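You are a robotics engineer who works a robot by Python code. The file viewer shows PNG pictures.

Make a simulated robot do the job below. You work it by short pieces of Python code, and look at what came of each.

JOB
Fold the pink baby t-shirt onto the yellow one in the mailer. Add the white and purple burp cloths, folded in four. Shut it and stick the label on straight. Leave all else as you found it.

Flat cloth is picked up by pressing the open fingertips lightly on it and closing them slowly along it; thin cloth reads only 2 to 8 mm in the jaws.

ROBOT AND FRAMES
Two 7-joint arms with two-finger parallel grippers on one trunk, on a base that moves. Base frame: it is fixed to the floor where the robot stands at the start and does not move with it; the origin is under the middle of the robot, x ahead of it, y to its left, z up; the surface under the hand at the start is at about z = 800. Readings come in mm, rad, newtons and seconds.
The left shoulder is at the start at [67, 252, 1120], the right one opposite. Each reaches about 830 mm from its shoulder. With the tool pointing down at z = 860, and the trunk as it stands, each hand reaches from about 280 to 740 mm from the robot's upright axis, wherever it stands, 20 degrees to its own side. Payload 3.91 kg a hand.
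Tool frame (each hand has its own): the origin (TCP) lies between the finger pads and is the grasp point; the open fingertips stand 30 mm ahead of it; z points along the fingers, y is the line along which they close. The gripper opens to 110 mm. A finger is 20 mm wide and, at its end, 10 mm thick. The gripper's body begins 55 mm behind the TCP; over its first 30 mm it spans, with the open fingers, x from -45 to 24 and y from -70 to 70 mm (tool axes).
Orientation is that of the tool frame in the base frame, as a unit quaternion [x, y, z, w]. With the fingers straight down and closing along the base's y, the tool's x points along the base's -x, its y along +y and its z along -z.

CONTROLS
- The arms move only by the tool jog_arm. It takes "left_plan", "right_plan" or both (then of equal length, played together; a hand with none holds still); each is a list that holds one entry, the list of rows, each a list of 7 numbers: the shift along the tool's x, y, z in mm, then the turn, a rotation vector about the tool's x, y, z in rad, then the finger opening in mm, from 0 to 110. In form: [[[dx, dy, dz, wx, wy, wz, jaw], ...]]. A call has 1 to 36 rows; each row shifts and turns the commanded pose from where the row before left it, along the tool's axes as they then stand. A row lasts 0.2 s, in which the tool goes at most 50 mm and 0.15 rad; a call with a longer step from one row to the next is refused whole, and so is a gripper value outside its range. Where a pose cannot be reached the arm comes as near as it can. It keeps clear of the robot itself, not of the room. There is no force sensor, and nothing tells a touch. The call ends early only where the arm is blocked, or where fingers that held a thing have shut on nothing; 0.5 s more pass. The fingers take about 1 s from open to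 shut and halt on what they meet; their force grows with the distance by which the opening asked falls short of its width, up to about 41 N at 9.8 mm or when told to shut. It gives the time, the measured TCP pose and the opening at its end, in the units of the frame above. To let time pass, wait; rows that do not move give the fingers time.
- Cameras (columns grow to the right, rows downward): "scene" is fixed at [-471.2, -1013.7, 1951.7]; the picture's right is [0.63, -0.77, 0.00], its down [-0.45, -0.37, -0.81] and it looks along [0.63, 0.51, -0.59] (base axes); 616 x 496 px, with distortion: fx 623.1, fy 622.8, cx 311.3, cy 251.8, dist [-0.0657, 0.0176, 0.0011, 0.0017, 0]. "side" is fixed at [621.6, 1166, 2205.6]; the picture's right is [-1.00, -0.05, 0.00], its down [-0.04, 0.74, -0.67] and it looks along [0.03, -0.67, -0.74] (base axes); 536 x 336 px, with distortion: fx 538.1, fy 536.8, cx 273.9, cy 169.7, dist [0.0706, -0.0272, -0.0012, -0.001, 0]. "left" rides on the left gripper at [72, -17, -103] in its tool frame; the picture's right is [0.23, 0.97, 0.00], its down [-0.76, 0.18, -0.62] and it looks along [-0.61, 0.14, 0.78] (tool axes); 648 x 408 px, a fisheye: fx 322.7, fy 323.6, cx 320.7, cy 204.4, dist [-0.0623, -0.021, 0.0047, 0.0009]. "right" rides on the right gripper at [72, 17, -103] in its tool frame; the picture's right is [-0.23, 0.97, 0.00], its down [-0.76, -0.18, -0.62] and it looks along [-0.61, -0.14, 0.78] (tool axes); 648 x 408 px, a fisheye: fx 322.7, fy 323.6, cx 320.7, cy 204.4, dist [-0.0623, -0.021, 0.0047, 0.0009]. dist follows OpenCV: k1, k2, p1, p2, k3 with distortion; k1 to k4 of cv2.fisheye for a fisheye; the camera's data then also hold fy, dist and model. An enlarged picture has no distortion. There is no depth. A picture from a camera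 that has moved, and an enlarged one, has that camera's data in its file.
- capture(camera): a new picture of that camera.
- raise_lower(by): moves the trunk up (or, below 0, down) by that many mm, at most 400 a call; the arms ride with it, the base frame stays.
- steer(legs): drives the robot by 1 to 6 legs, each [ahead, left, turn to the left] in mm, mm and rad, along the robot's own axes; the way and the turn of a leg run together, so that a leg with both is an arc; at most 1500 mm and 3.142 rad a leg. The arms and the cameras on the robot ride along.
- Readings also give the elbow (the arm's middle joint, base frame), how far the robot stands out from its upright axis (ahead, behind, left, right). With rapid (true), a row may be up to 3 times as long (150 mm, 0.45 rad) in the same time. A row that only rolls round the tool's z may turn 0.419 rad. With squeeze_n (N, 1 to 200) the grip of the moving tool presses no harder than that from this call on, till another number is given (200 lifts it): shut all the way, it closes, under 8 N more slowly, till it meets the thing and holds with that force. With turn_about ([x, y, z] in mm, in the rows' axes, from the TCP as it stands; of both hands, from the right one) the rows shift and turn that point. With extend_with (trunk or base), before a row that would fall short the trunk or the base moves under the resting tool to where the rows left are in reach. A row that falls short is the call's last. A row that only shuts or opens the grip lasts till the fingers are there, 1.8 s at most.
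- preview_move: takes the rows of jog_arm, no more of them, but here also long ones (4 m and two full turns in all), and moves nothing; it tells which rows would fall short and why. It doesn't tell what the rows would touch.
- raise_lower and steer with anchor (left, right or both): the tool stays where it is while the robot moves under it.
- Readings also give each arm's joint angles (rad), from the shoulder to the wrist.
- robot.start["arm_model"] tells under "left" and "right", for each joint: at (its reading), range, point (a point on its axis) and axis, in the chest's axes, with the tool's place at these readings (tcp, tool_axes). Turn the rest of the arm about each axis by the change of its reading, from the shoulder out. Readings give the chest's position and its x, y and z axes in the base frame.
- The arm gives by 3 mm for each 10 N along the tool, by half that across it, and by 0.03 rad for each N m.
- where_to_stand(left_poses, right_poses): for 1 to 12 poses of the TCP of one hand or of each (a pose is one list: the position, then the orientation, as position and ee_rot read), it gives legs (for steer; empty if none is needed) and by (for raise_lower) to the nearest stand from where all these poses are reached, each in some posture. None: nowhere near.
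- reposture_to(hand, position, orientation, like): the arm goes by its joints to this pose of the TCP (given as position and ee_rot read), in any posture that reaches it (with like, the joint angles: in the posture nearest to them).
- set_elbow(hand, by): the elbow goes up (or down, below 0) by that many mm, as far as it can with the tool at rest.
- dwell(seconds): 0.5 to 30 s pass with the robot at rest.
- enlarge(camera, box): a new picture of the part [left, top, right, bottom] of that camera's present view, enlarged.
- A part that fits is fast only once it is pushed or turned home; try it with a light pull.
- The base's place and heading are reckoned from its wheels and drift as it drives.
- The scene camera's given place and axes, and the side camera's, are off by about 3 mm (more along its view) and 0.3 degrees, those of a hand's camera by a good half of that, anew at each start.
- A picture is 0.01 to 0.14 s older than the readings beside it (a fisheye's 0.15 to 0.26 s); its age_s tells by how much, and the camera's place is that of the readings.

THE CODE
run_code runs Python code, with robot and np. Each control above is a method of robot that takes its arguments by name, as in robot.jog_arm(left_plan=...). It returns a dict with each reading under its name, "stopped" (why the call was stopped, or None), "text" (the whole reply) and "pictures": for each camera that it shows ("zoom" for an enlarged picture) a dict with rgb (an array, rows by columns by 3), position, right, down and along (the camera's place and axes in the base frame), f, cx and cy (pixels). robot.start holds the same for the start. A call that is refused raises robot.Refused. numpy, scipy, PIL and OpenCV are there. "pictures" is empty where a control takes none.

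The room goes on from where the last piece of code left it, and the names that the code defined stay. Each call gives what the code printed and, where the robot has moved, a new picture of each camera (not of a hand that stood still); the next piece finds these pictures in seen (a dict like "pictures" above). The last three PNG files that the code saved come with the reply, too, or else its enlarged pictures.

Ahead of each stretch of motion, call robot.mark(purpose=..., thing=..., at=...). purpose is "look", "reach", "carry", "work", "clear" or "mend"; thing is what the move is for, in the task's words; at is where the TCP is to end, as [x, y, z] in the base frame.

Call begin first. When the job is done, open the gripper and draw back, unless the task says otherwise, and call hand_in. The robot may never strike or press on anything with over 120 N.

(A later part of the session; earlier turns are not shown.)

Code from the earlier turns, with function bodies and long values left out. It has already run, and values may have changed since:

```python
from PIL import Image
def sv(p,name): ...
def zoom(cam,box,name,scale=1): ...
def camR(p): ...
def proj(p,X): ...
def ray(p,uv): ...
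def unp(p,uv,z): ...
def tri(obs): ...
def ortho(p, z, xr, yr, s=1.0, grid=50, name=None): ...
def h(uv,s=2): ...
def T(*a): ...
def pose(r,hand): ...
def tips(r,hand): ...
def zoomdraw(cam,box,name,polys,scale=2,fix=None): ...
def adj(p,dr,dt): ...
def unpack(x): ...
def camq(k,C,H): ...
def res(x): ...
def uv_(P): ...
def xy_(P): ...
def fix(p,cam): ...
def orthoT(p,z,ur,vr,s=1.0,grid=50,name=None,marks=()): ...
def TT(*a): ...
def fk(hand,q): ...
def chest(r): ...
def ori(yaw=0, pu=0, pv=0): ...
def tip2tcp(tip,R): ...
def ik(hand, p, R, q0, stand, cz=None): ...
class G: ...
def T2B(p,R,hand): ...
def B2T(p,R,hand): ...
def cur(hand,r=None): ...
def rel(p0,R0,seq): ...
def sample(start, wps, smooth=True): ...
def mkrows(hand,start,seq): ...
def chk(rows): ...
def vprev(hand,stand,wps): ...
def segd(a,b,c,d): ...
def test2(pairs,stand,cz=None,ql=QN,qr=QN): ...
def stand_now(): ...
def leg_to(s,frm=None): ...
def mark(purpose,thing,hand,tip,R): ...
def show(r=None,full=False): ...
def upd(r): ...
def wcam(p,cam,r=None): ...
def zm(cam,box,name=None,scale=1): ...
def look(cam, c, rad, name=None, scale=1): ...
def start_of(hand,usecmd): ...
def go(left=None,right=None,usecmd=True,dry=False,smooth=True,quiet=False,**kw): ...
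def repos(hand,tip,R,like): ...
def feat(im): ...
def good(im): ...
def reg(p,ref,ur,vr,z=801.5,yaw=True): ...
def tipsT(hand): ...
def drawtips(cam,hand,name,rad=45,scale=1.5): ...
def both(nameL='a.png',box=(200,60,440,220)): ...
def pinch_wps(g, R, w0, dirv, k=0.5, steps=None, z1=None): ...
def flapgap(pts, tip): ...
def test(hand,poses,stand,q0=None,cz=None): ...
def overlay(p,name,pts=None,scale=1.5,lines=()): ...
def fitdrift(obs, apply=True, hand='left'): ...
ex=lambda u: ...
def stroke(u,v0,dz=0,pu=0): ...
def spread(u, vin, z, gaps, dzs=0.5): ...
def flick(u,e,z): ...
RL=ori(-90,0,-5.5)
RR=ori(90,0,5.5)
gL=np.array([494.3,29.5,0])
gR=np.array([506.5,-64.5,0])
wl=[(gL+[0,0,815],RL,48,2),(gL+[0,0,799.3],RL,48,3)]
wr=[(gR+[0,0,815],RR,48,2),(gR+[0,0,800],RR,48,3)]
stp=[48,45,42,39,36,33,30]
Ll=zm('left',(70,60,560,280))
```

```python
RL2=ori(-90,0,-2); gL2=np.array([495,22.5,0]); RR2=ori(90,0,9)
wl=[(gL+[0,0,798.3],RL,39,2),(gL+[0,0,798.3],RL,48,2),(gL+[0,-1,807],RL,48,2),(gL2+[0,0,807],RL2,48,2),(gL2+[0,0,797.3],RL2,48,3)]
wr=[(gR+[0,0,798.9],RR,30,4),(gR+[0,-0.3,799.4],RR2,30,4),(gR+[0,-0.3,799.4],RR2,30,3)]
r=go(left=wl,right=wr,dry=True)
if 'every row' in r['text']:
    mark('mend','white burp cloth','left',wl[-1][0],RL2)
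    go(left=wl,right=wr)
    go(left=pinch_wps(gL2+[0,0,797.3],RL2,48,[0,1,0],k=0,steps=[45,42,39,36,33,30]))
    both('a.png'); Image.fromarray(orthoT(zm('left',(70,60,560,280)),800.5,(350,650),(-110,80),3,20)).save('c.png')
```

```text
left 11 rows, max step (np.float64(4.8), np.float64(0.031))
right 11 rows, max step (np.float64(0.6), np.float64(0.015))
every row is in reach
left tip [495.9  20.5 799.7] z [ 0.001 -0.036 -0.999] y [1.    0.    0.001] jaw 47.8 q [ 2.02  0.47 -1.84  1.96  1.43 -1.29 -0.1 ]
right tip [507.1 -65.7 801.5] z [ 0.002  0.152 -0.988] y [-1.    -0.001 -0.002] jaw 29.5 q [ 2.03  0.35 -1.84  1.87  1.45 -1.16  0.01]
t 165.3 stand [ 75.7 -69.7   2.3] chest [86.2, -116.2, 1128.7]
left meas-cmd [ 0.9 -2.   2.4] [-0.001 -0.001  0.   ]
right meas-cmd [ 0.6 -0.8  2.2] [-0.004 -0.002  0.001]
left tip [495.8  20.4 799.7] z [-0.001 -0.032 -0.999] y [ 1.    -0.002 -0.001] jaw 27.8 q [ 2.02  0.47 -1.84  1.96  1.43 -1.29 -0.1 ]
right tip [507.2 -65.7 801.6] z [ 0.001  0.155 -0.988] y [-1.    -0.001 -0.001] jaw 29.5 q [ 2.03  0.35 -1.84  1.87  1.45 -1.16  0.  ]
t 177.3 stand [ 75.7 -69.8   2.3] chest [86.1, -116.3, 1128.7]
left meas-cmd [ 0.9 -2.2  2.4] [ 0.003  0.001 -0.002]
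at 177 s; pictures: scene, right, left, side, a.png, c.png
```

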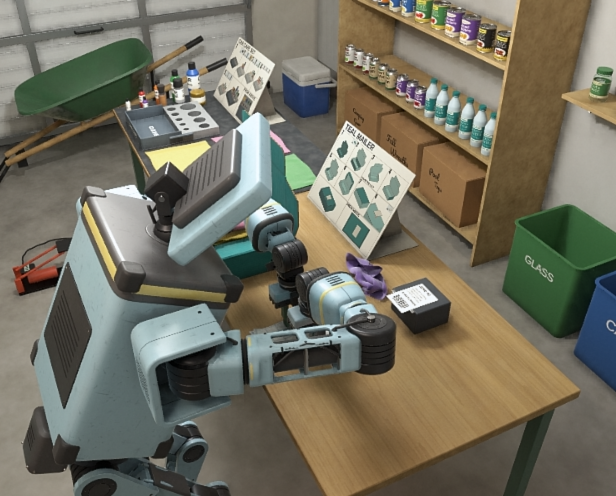

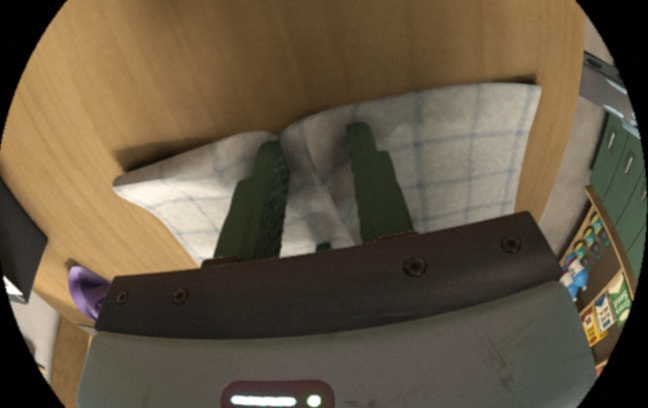

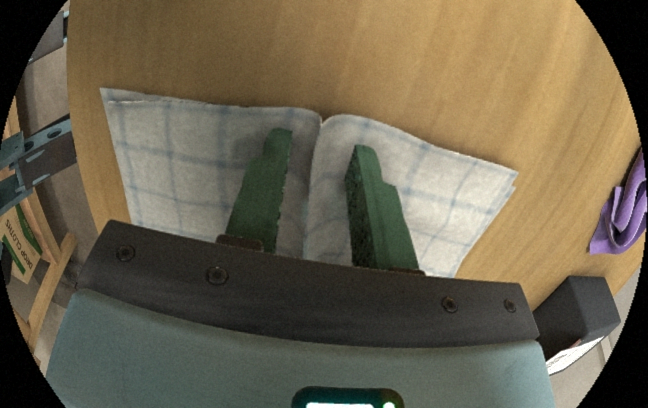

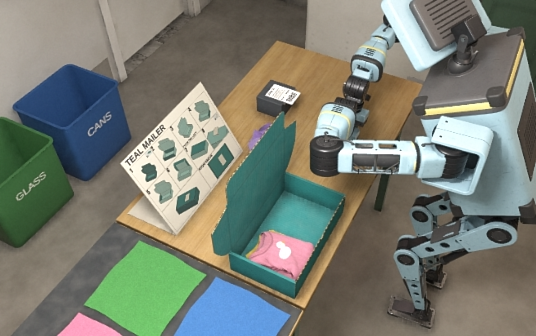

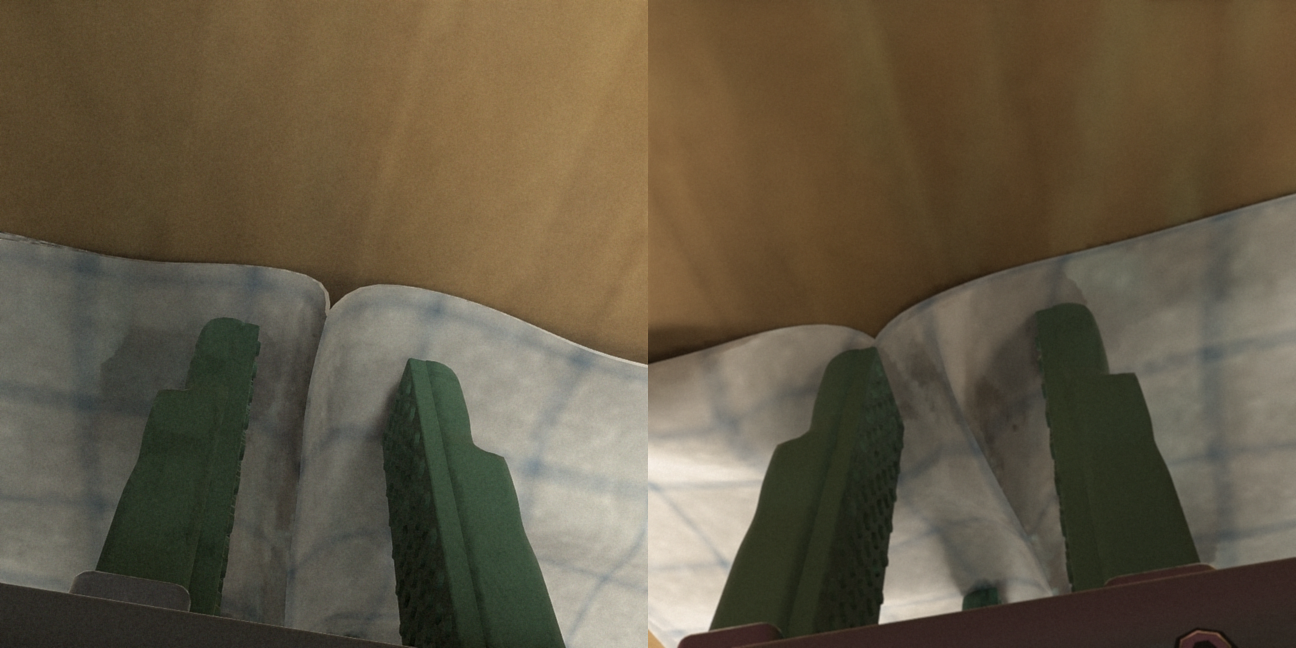

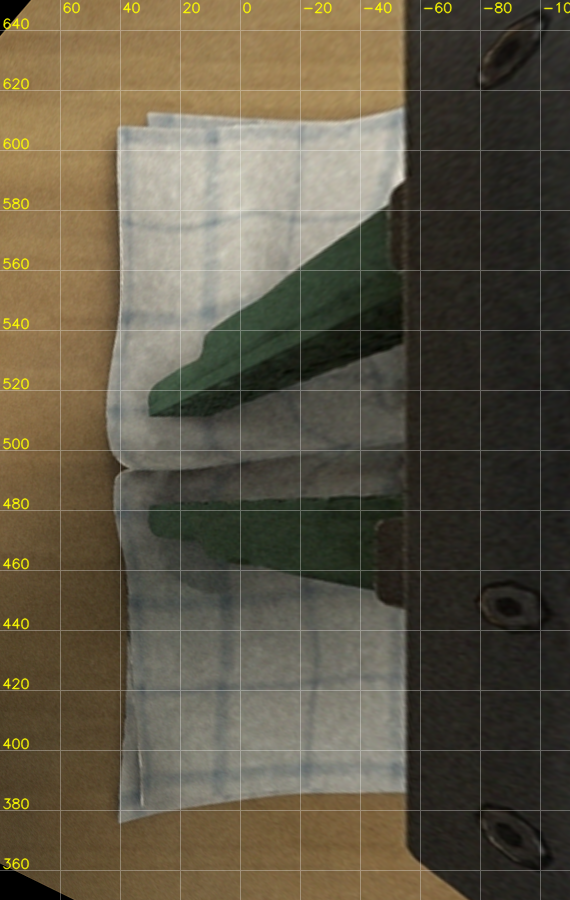

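```python
stp=[24,20,16,12,6,0,0]
mark('reach','white burp cloth','left',gL2+[0,0,797.3],RL2)
r=go(left=pinch_wps(gL2+[0,0,797.3],RL2,30,[0,1,0],k=0,steps=stp),right=pinch_wps(gR+[0,-0.3,799.4],RR2,30,[0,1,0],k=0,steps=stp))
both('a.png'); Image.fromarray(np.hstack([orthoT(zm(c,(70,60,560,280)),800.5,(350,650),(-110,80),3,20) for c in('left','right')])).save('c.png')
```

```text
left tip [495.6  20.4 799.7] z [ 0.002 -0.034 -0.999] y [1.    0.    0.002] jaw 1.9 q [ 2.02  0.47 -1.84  1.96  1.43 -1.29 -0.1 ]
right tip [507.  -65.2 801.6] z [-0.003  0.16  -0.987] y [-1.    -0.003  0.003] jaw 3.4 q [ 2.03  0.36 -1.84  1.87  1.46 -1.15 -0.  ]
t 180.5 stand [ 75.7 -69.7   2.3] chest [86.1, -116.2, 1128.7]
left meas-cmd [ 0.5 -2.2  2.4] [ 0.001 -0.002  0.   ]
right meas-cmd [ 0.6 -0.6  2.2] [0.003 0.003 0.003]
at 181 s; pictures: scene, right, left, side, a.png, c.png
```

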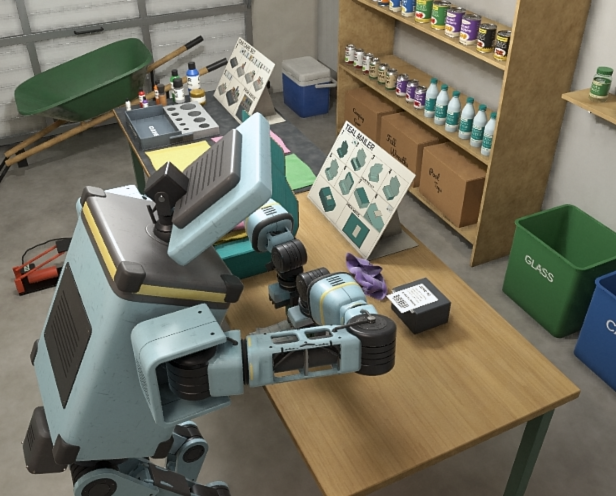

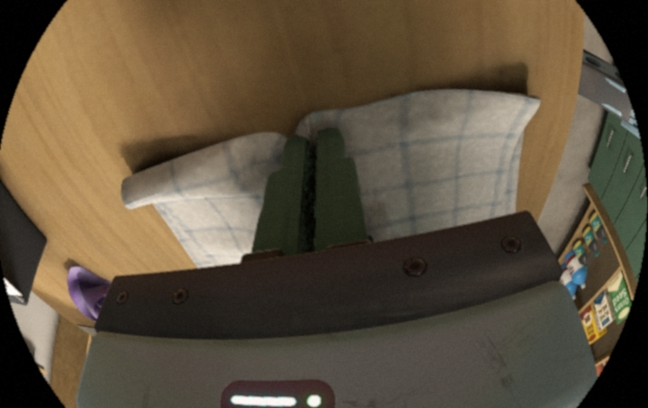

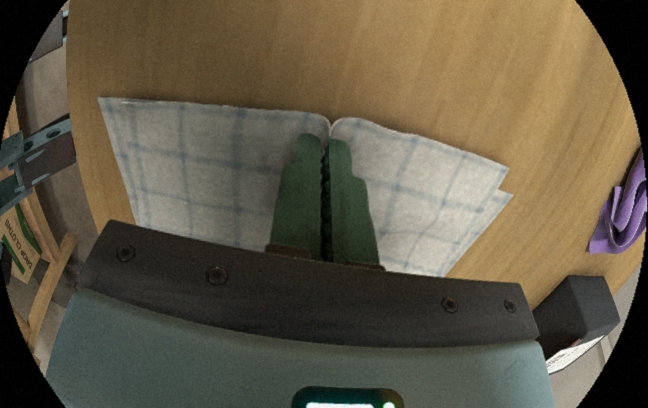

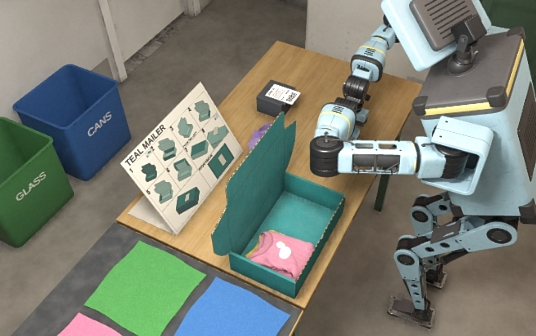

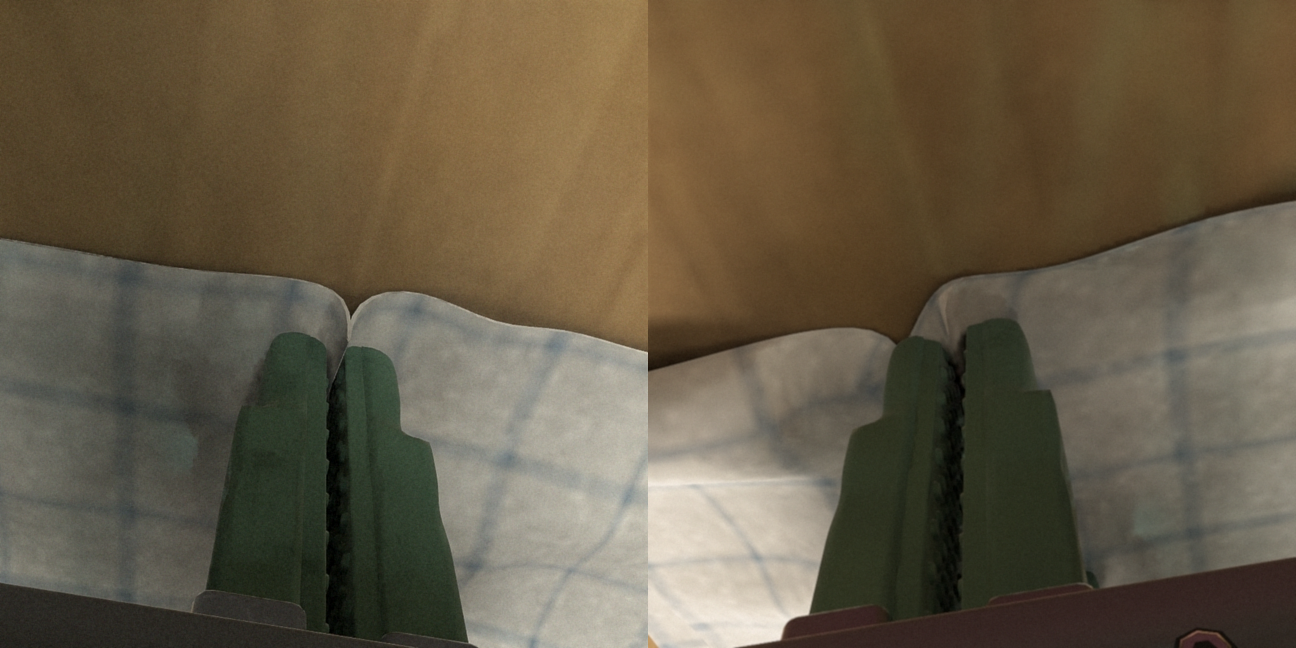

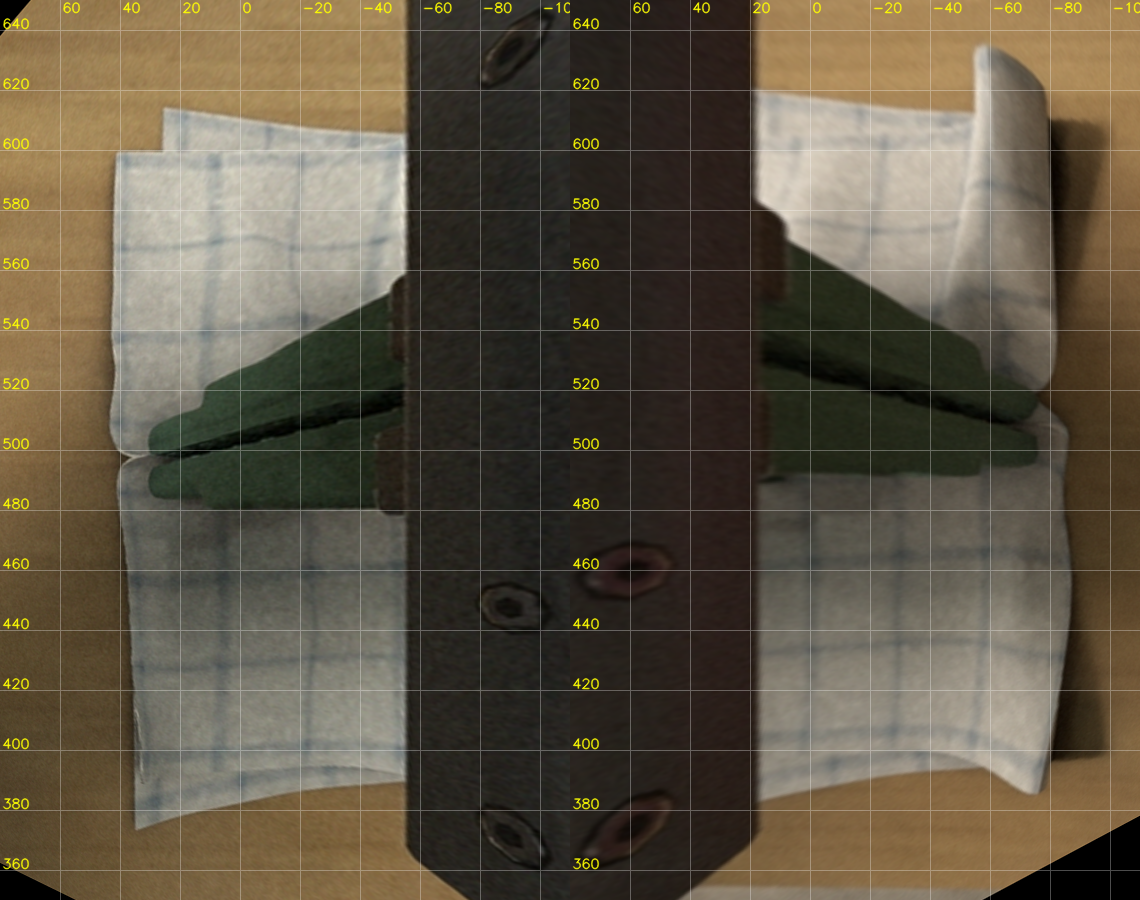

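```python
mark('mend','white burp cloth','left',gL2+[0,0,838],RL2)
r=go(left=[(gL2+[0,0,836],RL2,0,5)],right=[(gR+[-4,0,838],ori(90,0,9),0,5)])
both('a.png',(140,20,500,260)); Image.fromarray(np.hstack([orthoT(zm(c,(70,60,560,280)),800.5,(350,650),(-110,80),3,20) for c in('left','right')])).save('c.png')
look('side',(497,-10,820),110,'b.png',2);
```

```text
left tip [496.1  20.  836.5] z [ 0.002 -0.034 -0.999] y [1.    0.    0.002] jaw 1.9 q [ 2.08  0.48 -1.78  1.99  1.5  -1.34 -0.1 ]
right tip [502.7 -66.1 838.4] z [-0.003  0.16  -0.987] y [-1.    -0.003  0.003] jaw 2.9 q [ 2.09  0.37 -1.8   1.92  1.52 -1.19  0.01]
t 181.9 stand [ 75.7 -69.7   2.3] chest [86.2, -116.3, 1130.1]
left meas-cmd [ 1.  -2.5  0.5] [ 0.001 -0.002  0.   ]
right meas-cmd [ 0.3 -1.7  0.4] [0.003 0.003 0.003]
at 183 s; pictures: scene, right, left, side, a.png, c.png, b.png
```

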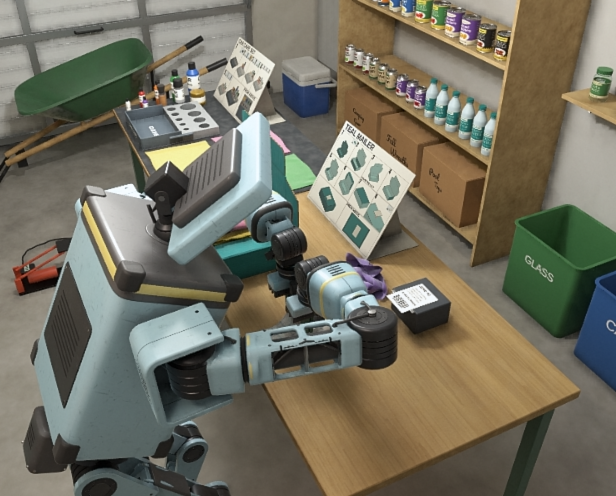

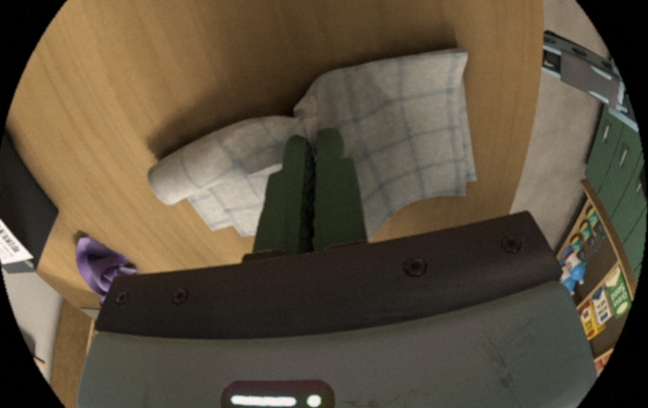

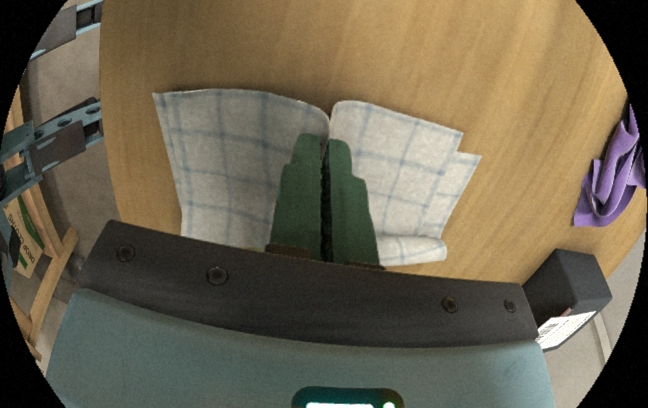

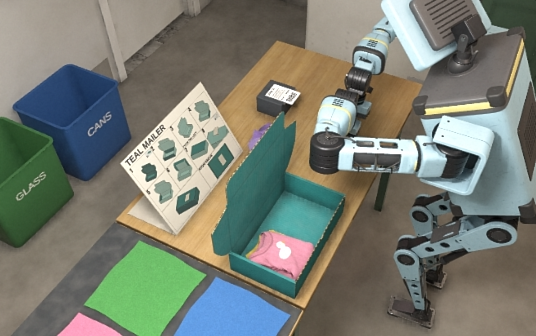

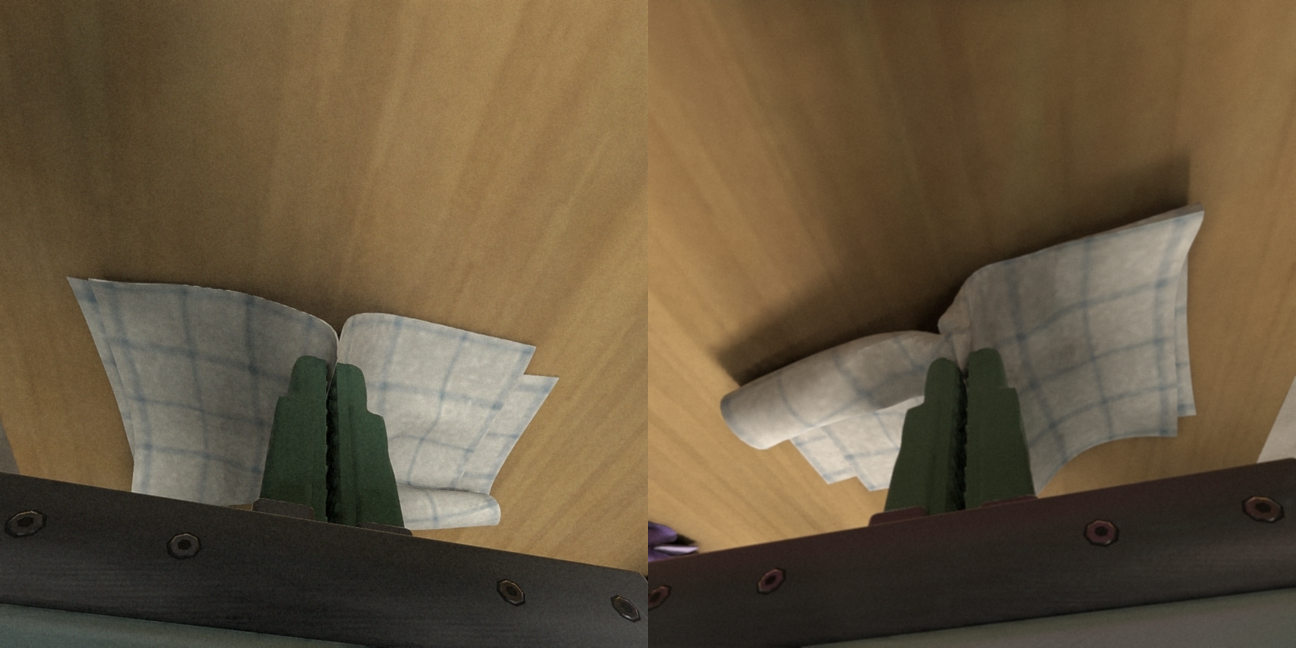

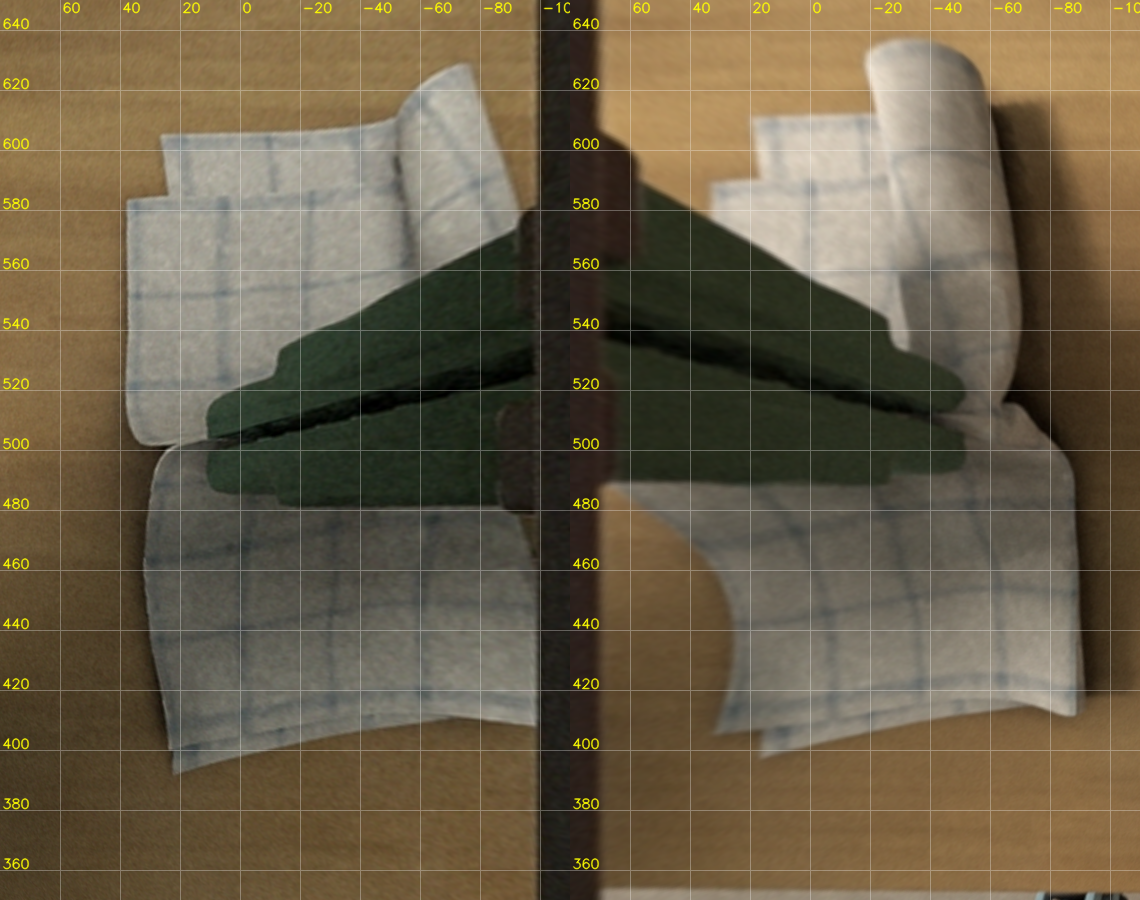

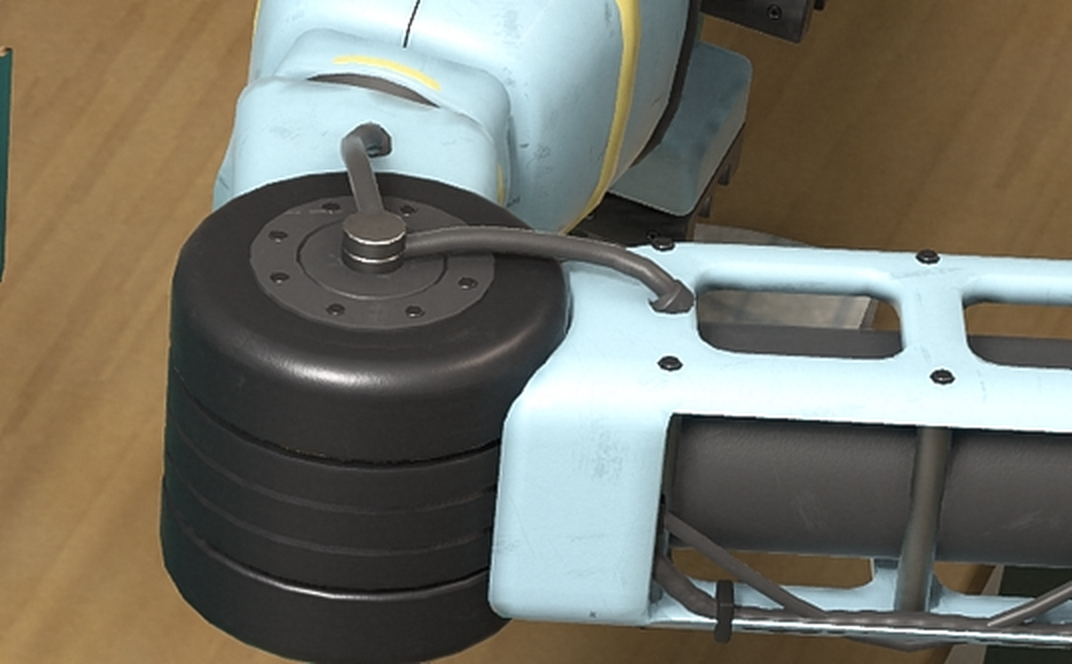

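```python
RL3=ori(-90,0,-2); RR3=ori(90,0,7)
gL3=np.array([494,22.5,0]); gR3=np.array([505,-64.5,0])
def seq(g,R,zc): return [(g+[0,0,832],R,14,2),(g+[0,0,822],R,32,2),(g+[0,0,810],R,46,2),(g+[0,0,zc],R,50,3)]
wl=seq(gL3,RL3,797.8); wr=seq(gR3,RR3,799.2)
if 'every row' in go(left=wl,right=wr,dry=True)['text']:
    go(left=wl,right=wr)
    both('a.png',(140,20,500,260)); Image.fromarray(np.hstack([orthoT(zm(c,(70,60,560,280)),800.5,(350,650),(-110,80),3,20) for c in('left','right')])).save('c.png')
```

```text
left 9 rows, max step (np.float64(6.1), np.float64(0.0))
right 9 rows, max step (np.float64(6.2), np.float64(0.017))
every row is in reach
left tip [494.4  20.9 799.5] z [-0.001 -0.035 -0.999] y [ 1.     0.    -0.001] jaw 49.9 q [ 2.02  0.47 -1.84  1.96  1.43 -1.29 -0.09]
right tip [505.6 -66.1 801.1] z [ 0.002  0.124 -0.992] y [-1.    -0.003 -0.003] jaw 48.5 q [ 2.05  0.33 -1.86  1.86  1.47 -1.17  0.01]
t 184.6 stand [ 75.7 -69.7   2.3] chest [85.8, -116.1, 1129.6]
left meas-cmd [ 0.5 -1.6  1.7] [-0.     0.001  0.   ]
right meas-cmd [ 0.5 -1.6  1.9] [ 0.002 -0.003  0.003]
at 185 s; pictures: scene, right, left, side, a.png, c.png
```

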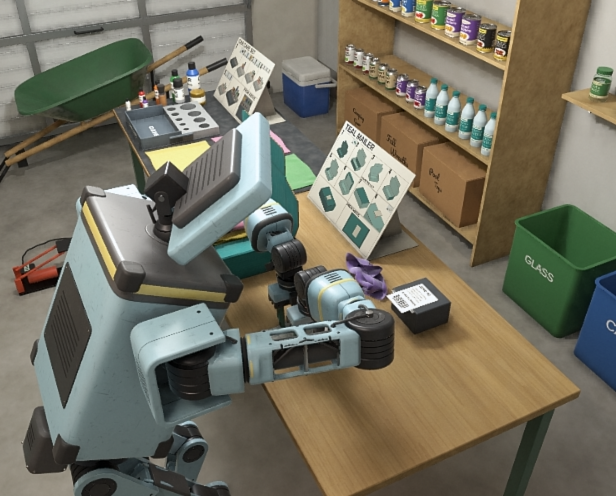

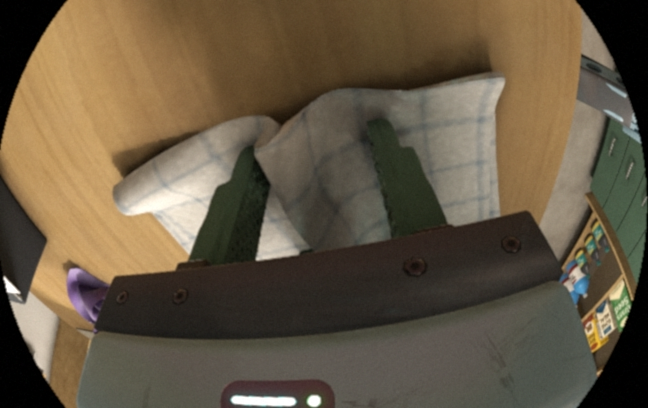

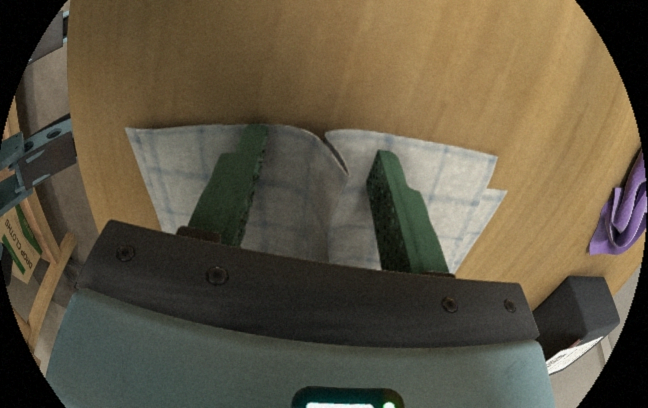

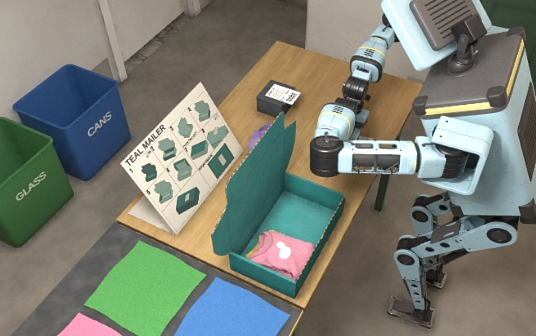

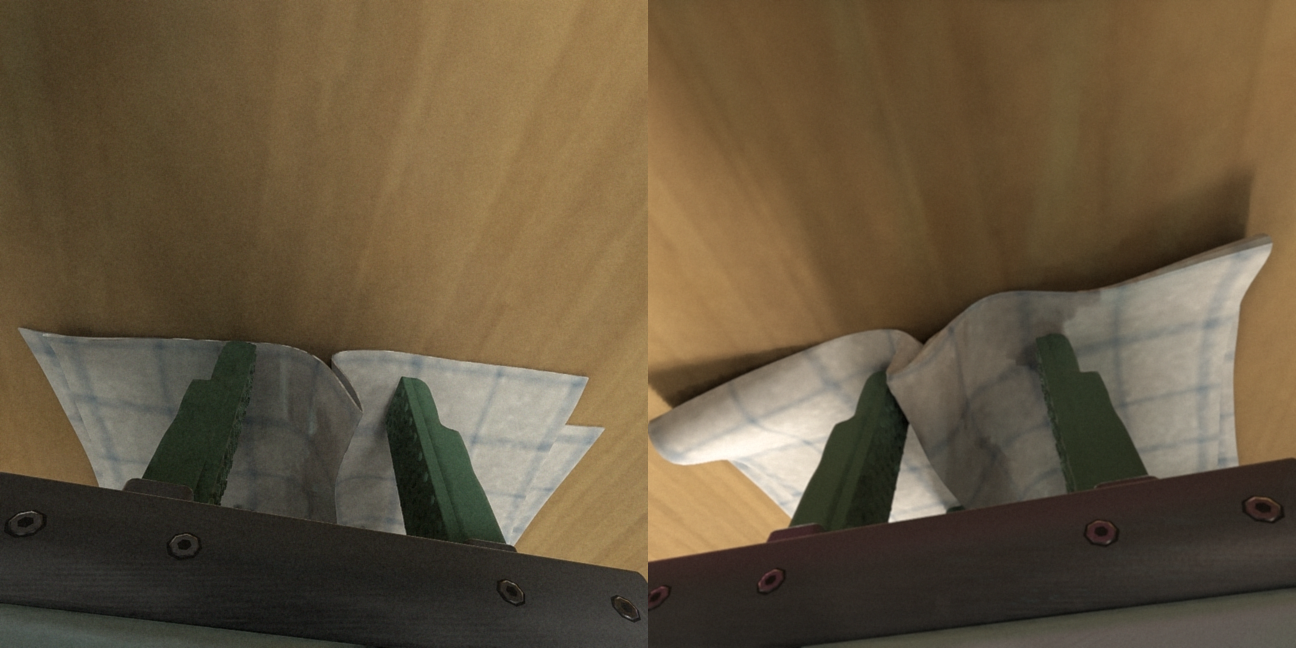

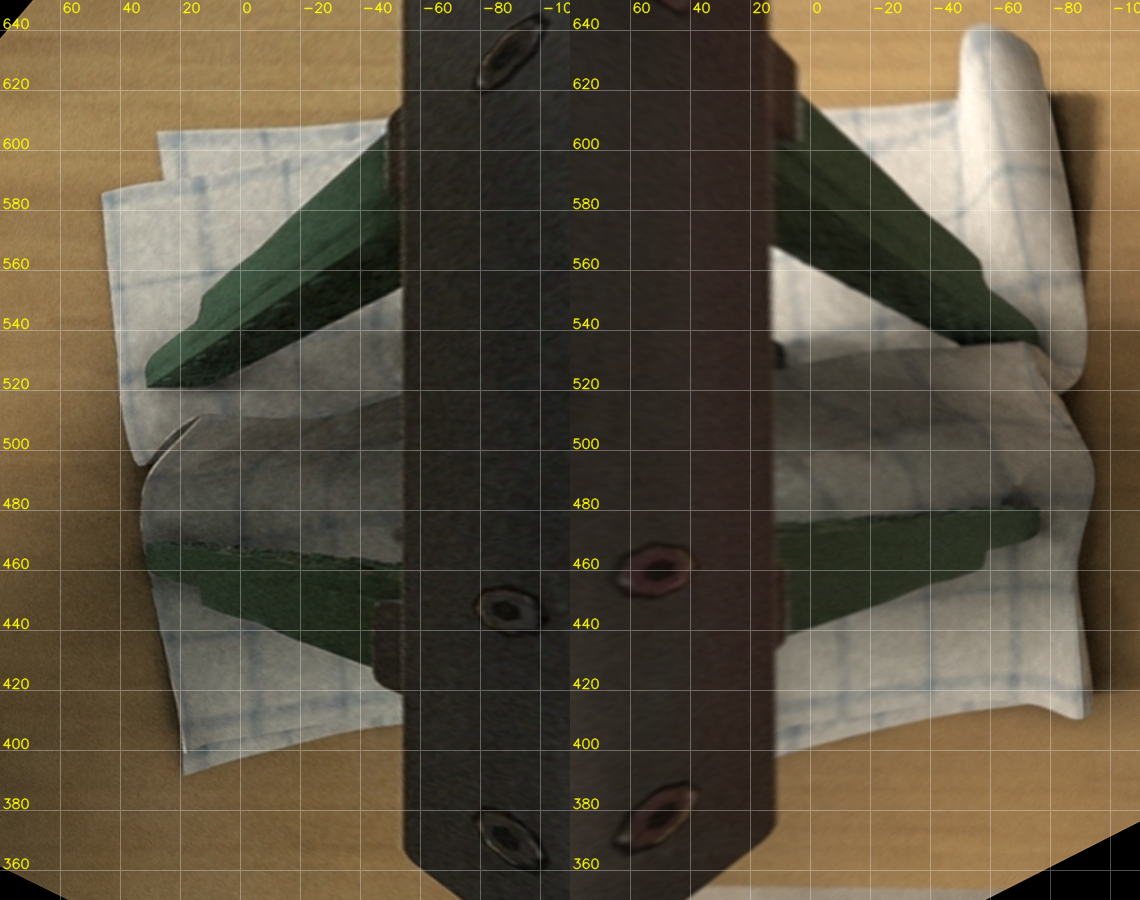

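```python
wl=[((501,19.5,797.9),ori(-100,0,-2),76,7)]; wr=[((508,-65,799.3),RR3,70,7)]
if 'every row' in go(left=wl,right=wr,dry=True)['text']:
    go(left=wl,right=wr)
    both('a.png',(140,20,500,260)); Image.fromarray(np.hstack([orthoT(zm(c,(70,60,560,280)),800.5,(350,650),(-110,80),3,20) for c in('left','right')])).save('c.png')
```

```text
left 7 rows, max step (np.float64(1.1), np.float64(0.025))
right 7 rows, max step (np.float64(0.4), np.float64(0.0))
every row is in reach
left tip [501.   16.3 799.6] z [-0.006 -0.038 -0.999] y [ 0.985 -0.174  0.   ] jaw 76.1 q [ 2.02  0.46 -1.84  1.93  1.44 -1.28 -0.29]
right tip [508.5 -65.9 801.3] z [ 0.005  0.124 -0.992] y [-1.    -0.005 -0.006] jaw 70.3 q [ 2.05  0.33 -1.86  1.85  1.47 -1.17  0.01]
t 186.7 stand [ 75.7 -69.7   2.3] chest [85.9, -116.1, 1129.6]
left meas-cmd [ 0.2 -3.1  1.7] [-0.003  0.006 -0.   ]
right meas-cmd [ 0.3 -1.   2. ] [ 0.002 -0.006  0.005]
at 187 s; pictures: scene, right, left, side, a.png, c.png
```

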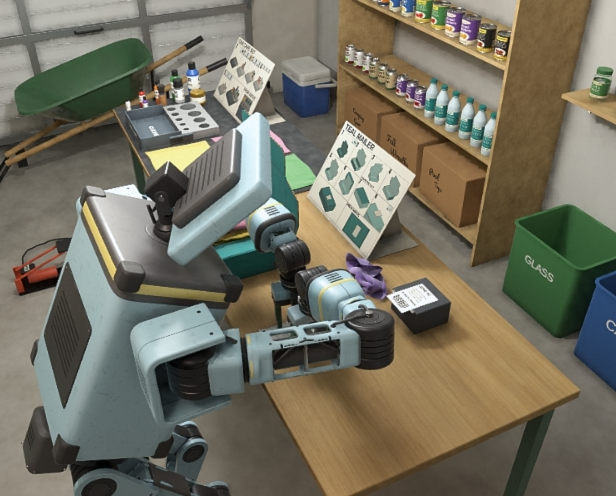

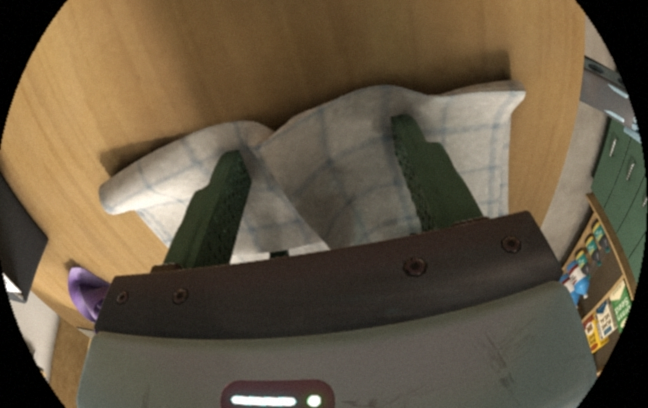

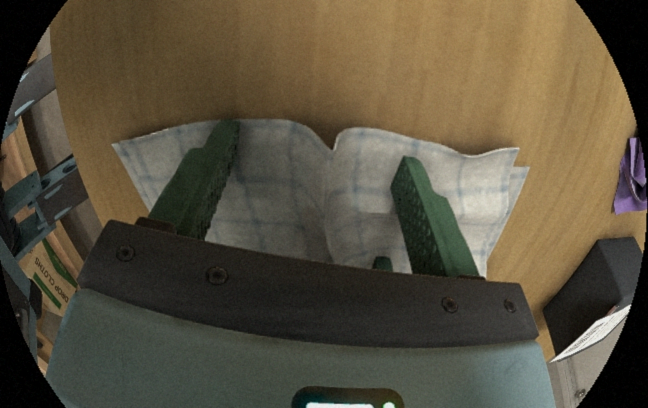

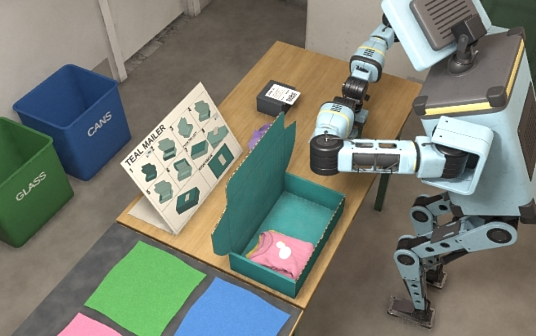

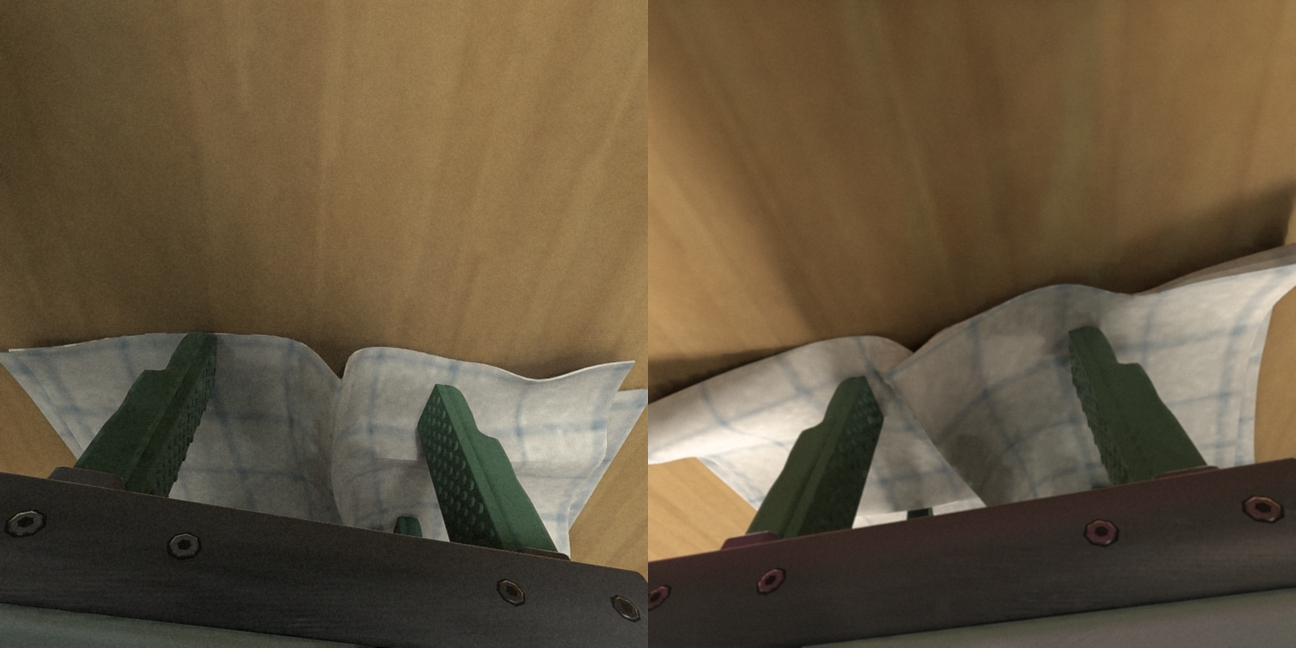

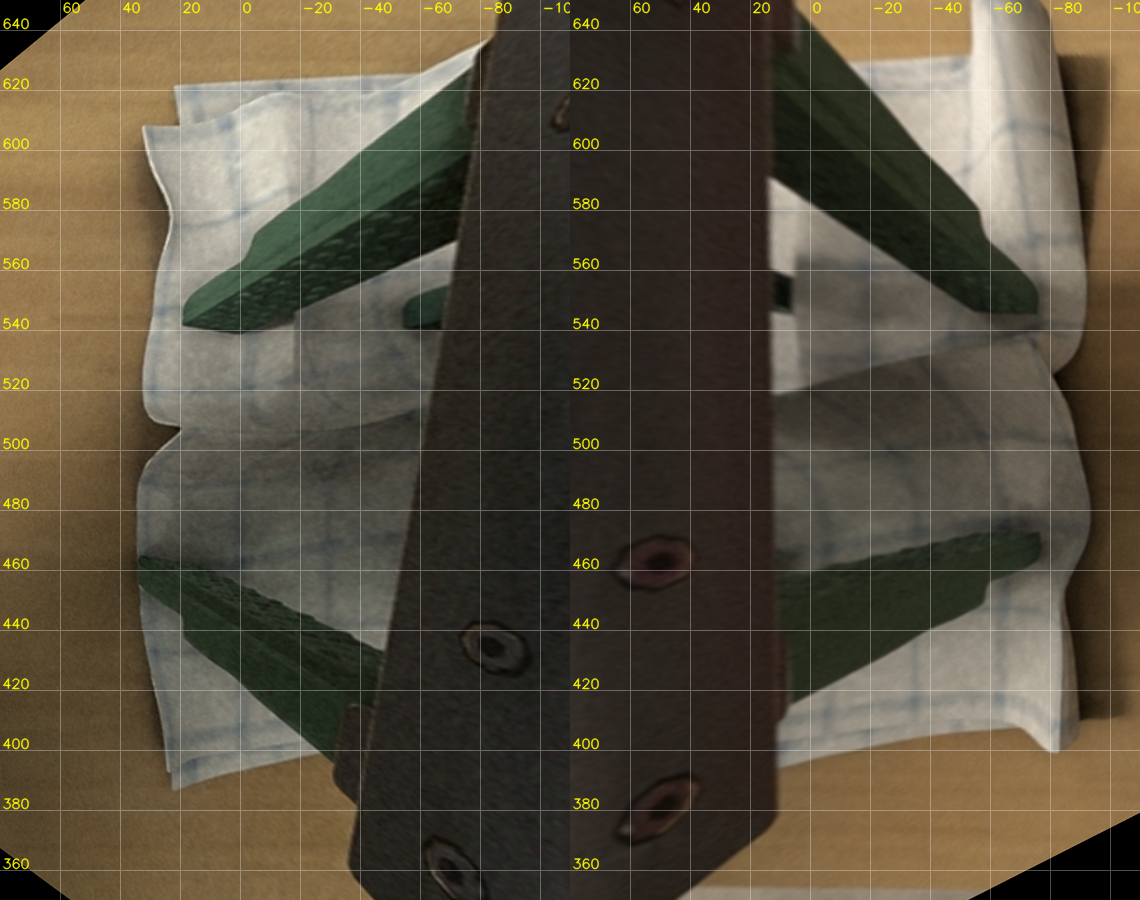

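```python
RL3=ori(-93,0,-2)
gL3=np.array([502.5,20,0]); gR3=np.array([516,-65,0])
wl=[((501,19.5,800.2),ori(-100,0,-2),76,1),(gL3+[0,0,800.2],RL3,56,3),(gL3+[0,0,800.2],RL3,30,5),(gL3+[0,0,800.2],RL3,12,4),(gL3+[0,0,800.2],RL3,6,1),(gL3+[0,0,800.2],RL3,0,1),(gL3+[0,0,800.2],RL3,0,1)]
wr=[((508,-65,802),RR3,70,1),(gR3+[0,0,802],RR3,54,3),(gR3+[0,0,802],RR3,30,5),(gR3+[0,0,802],RR3,12,4),(gR3+[0,0,802],RR3,6,1),(gR3+[0,0,802],RR3,0,1),(gR3+[0,0,802],RR3,0,1)]
go(left=wl,right=wr)
both('a.png',(140,20,500,260)); Image.fromarray(np.hstack([orthoT(zm(c,(70,60,560,280)),800.5,(350,650),(-110,80),3,20) for c in('left','right')])).save('c.png')
```

```text
left tip [502.8  17.7 799.9] z [-0.002 -0.032 -0.999] y [ 0.999 -0.053 -0.001] jaw 2.6 q [ 2.02  0.46 -1.83  1.93  1.44 -1.3  -0.17]
right tip [516.3 -66.8 802.1] z [ 0.005  0.124 -0.992] y [-1.    -0.005 -0.006] jaw 2.4 q [ 2.05  0.33 -1.85  1.83  1.48 -1.17 -0.02]
t 210.9 stand [ 75.7 -69.7   2.3] chest [86.3, -116.6, 1129.4]
left meas-cmd [ 0.4 -2.4 -0.3] [ 0.003  0.002 -0.   ]
right meas-cmd [ 0.1 -1.8  0.1] [ 0.002 -0.006  0.005]
at 211 s; pictures: scene, right, left, side, a.png, c.png
```

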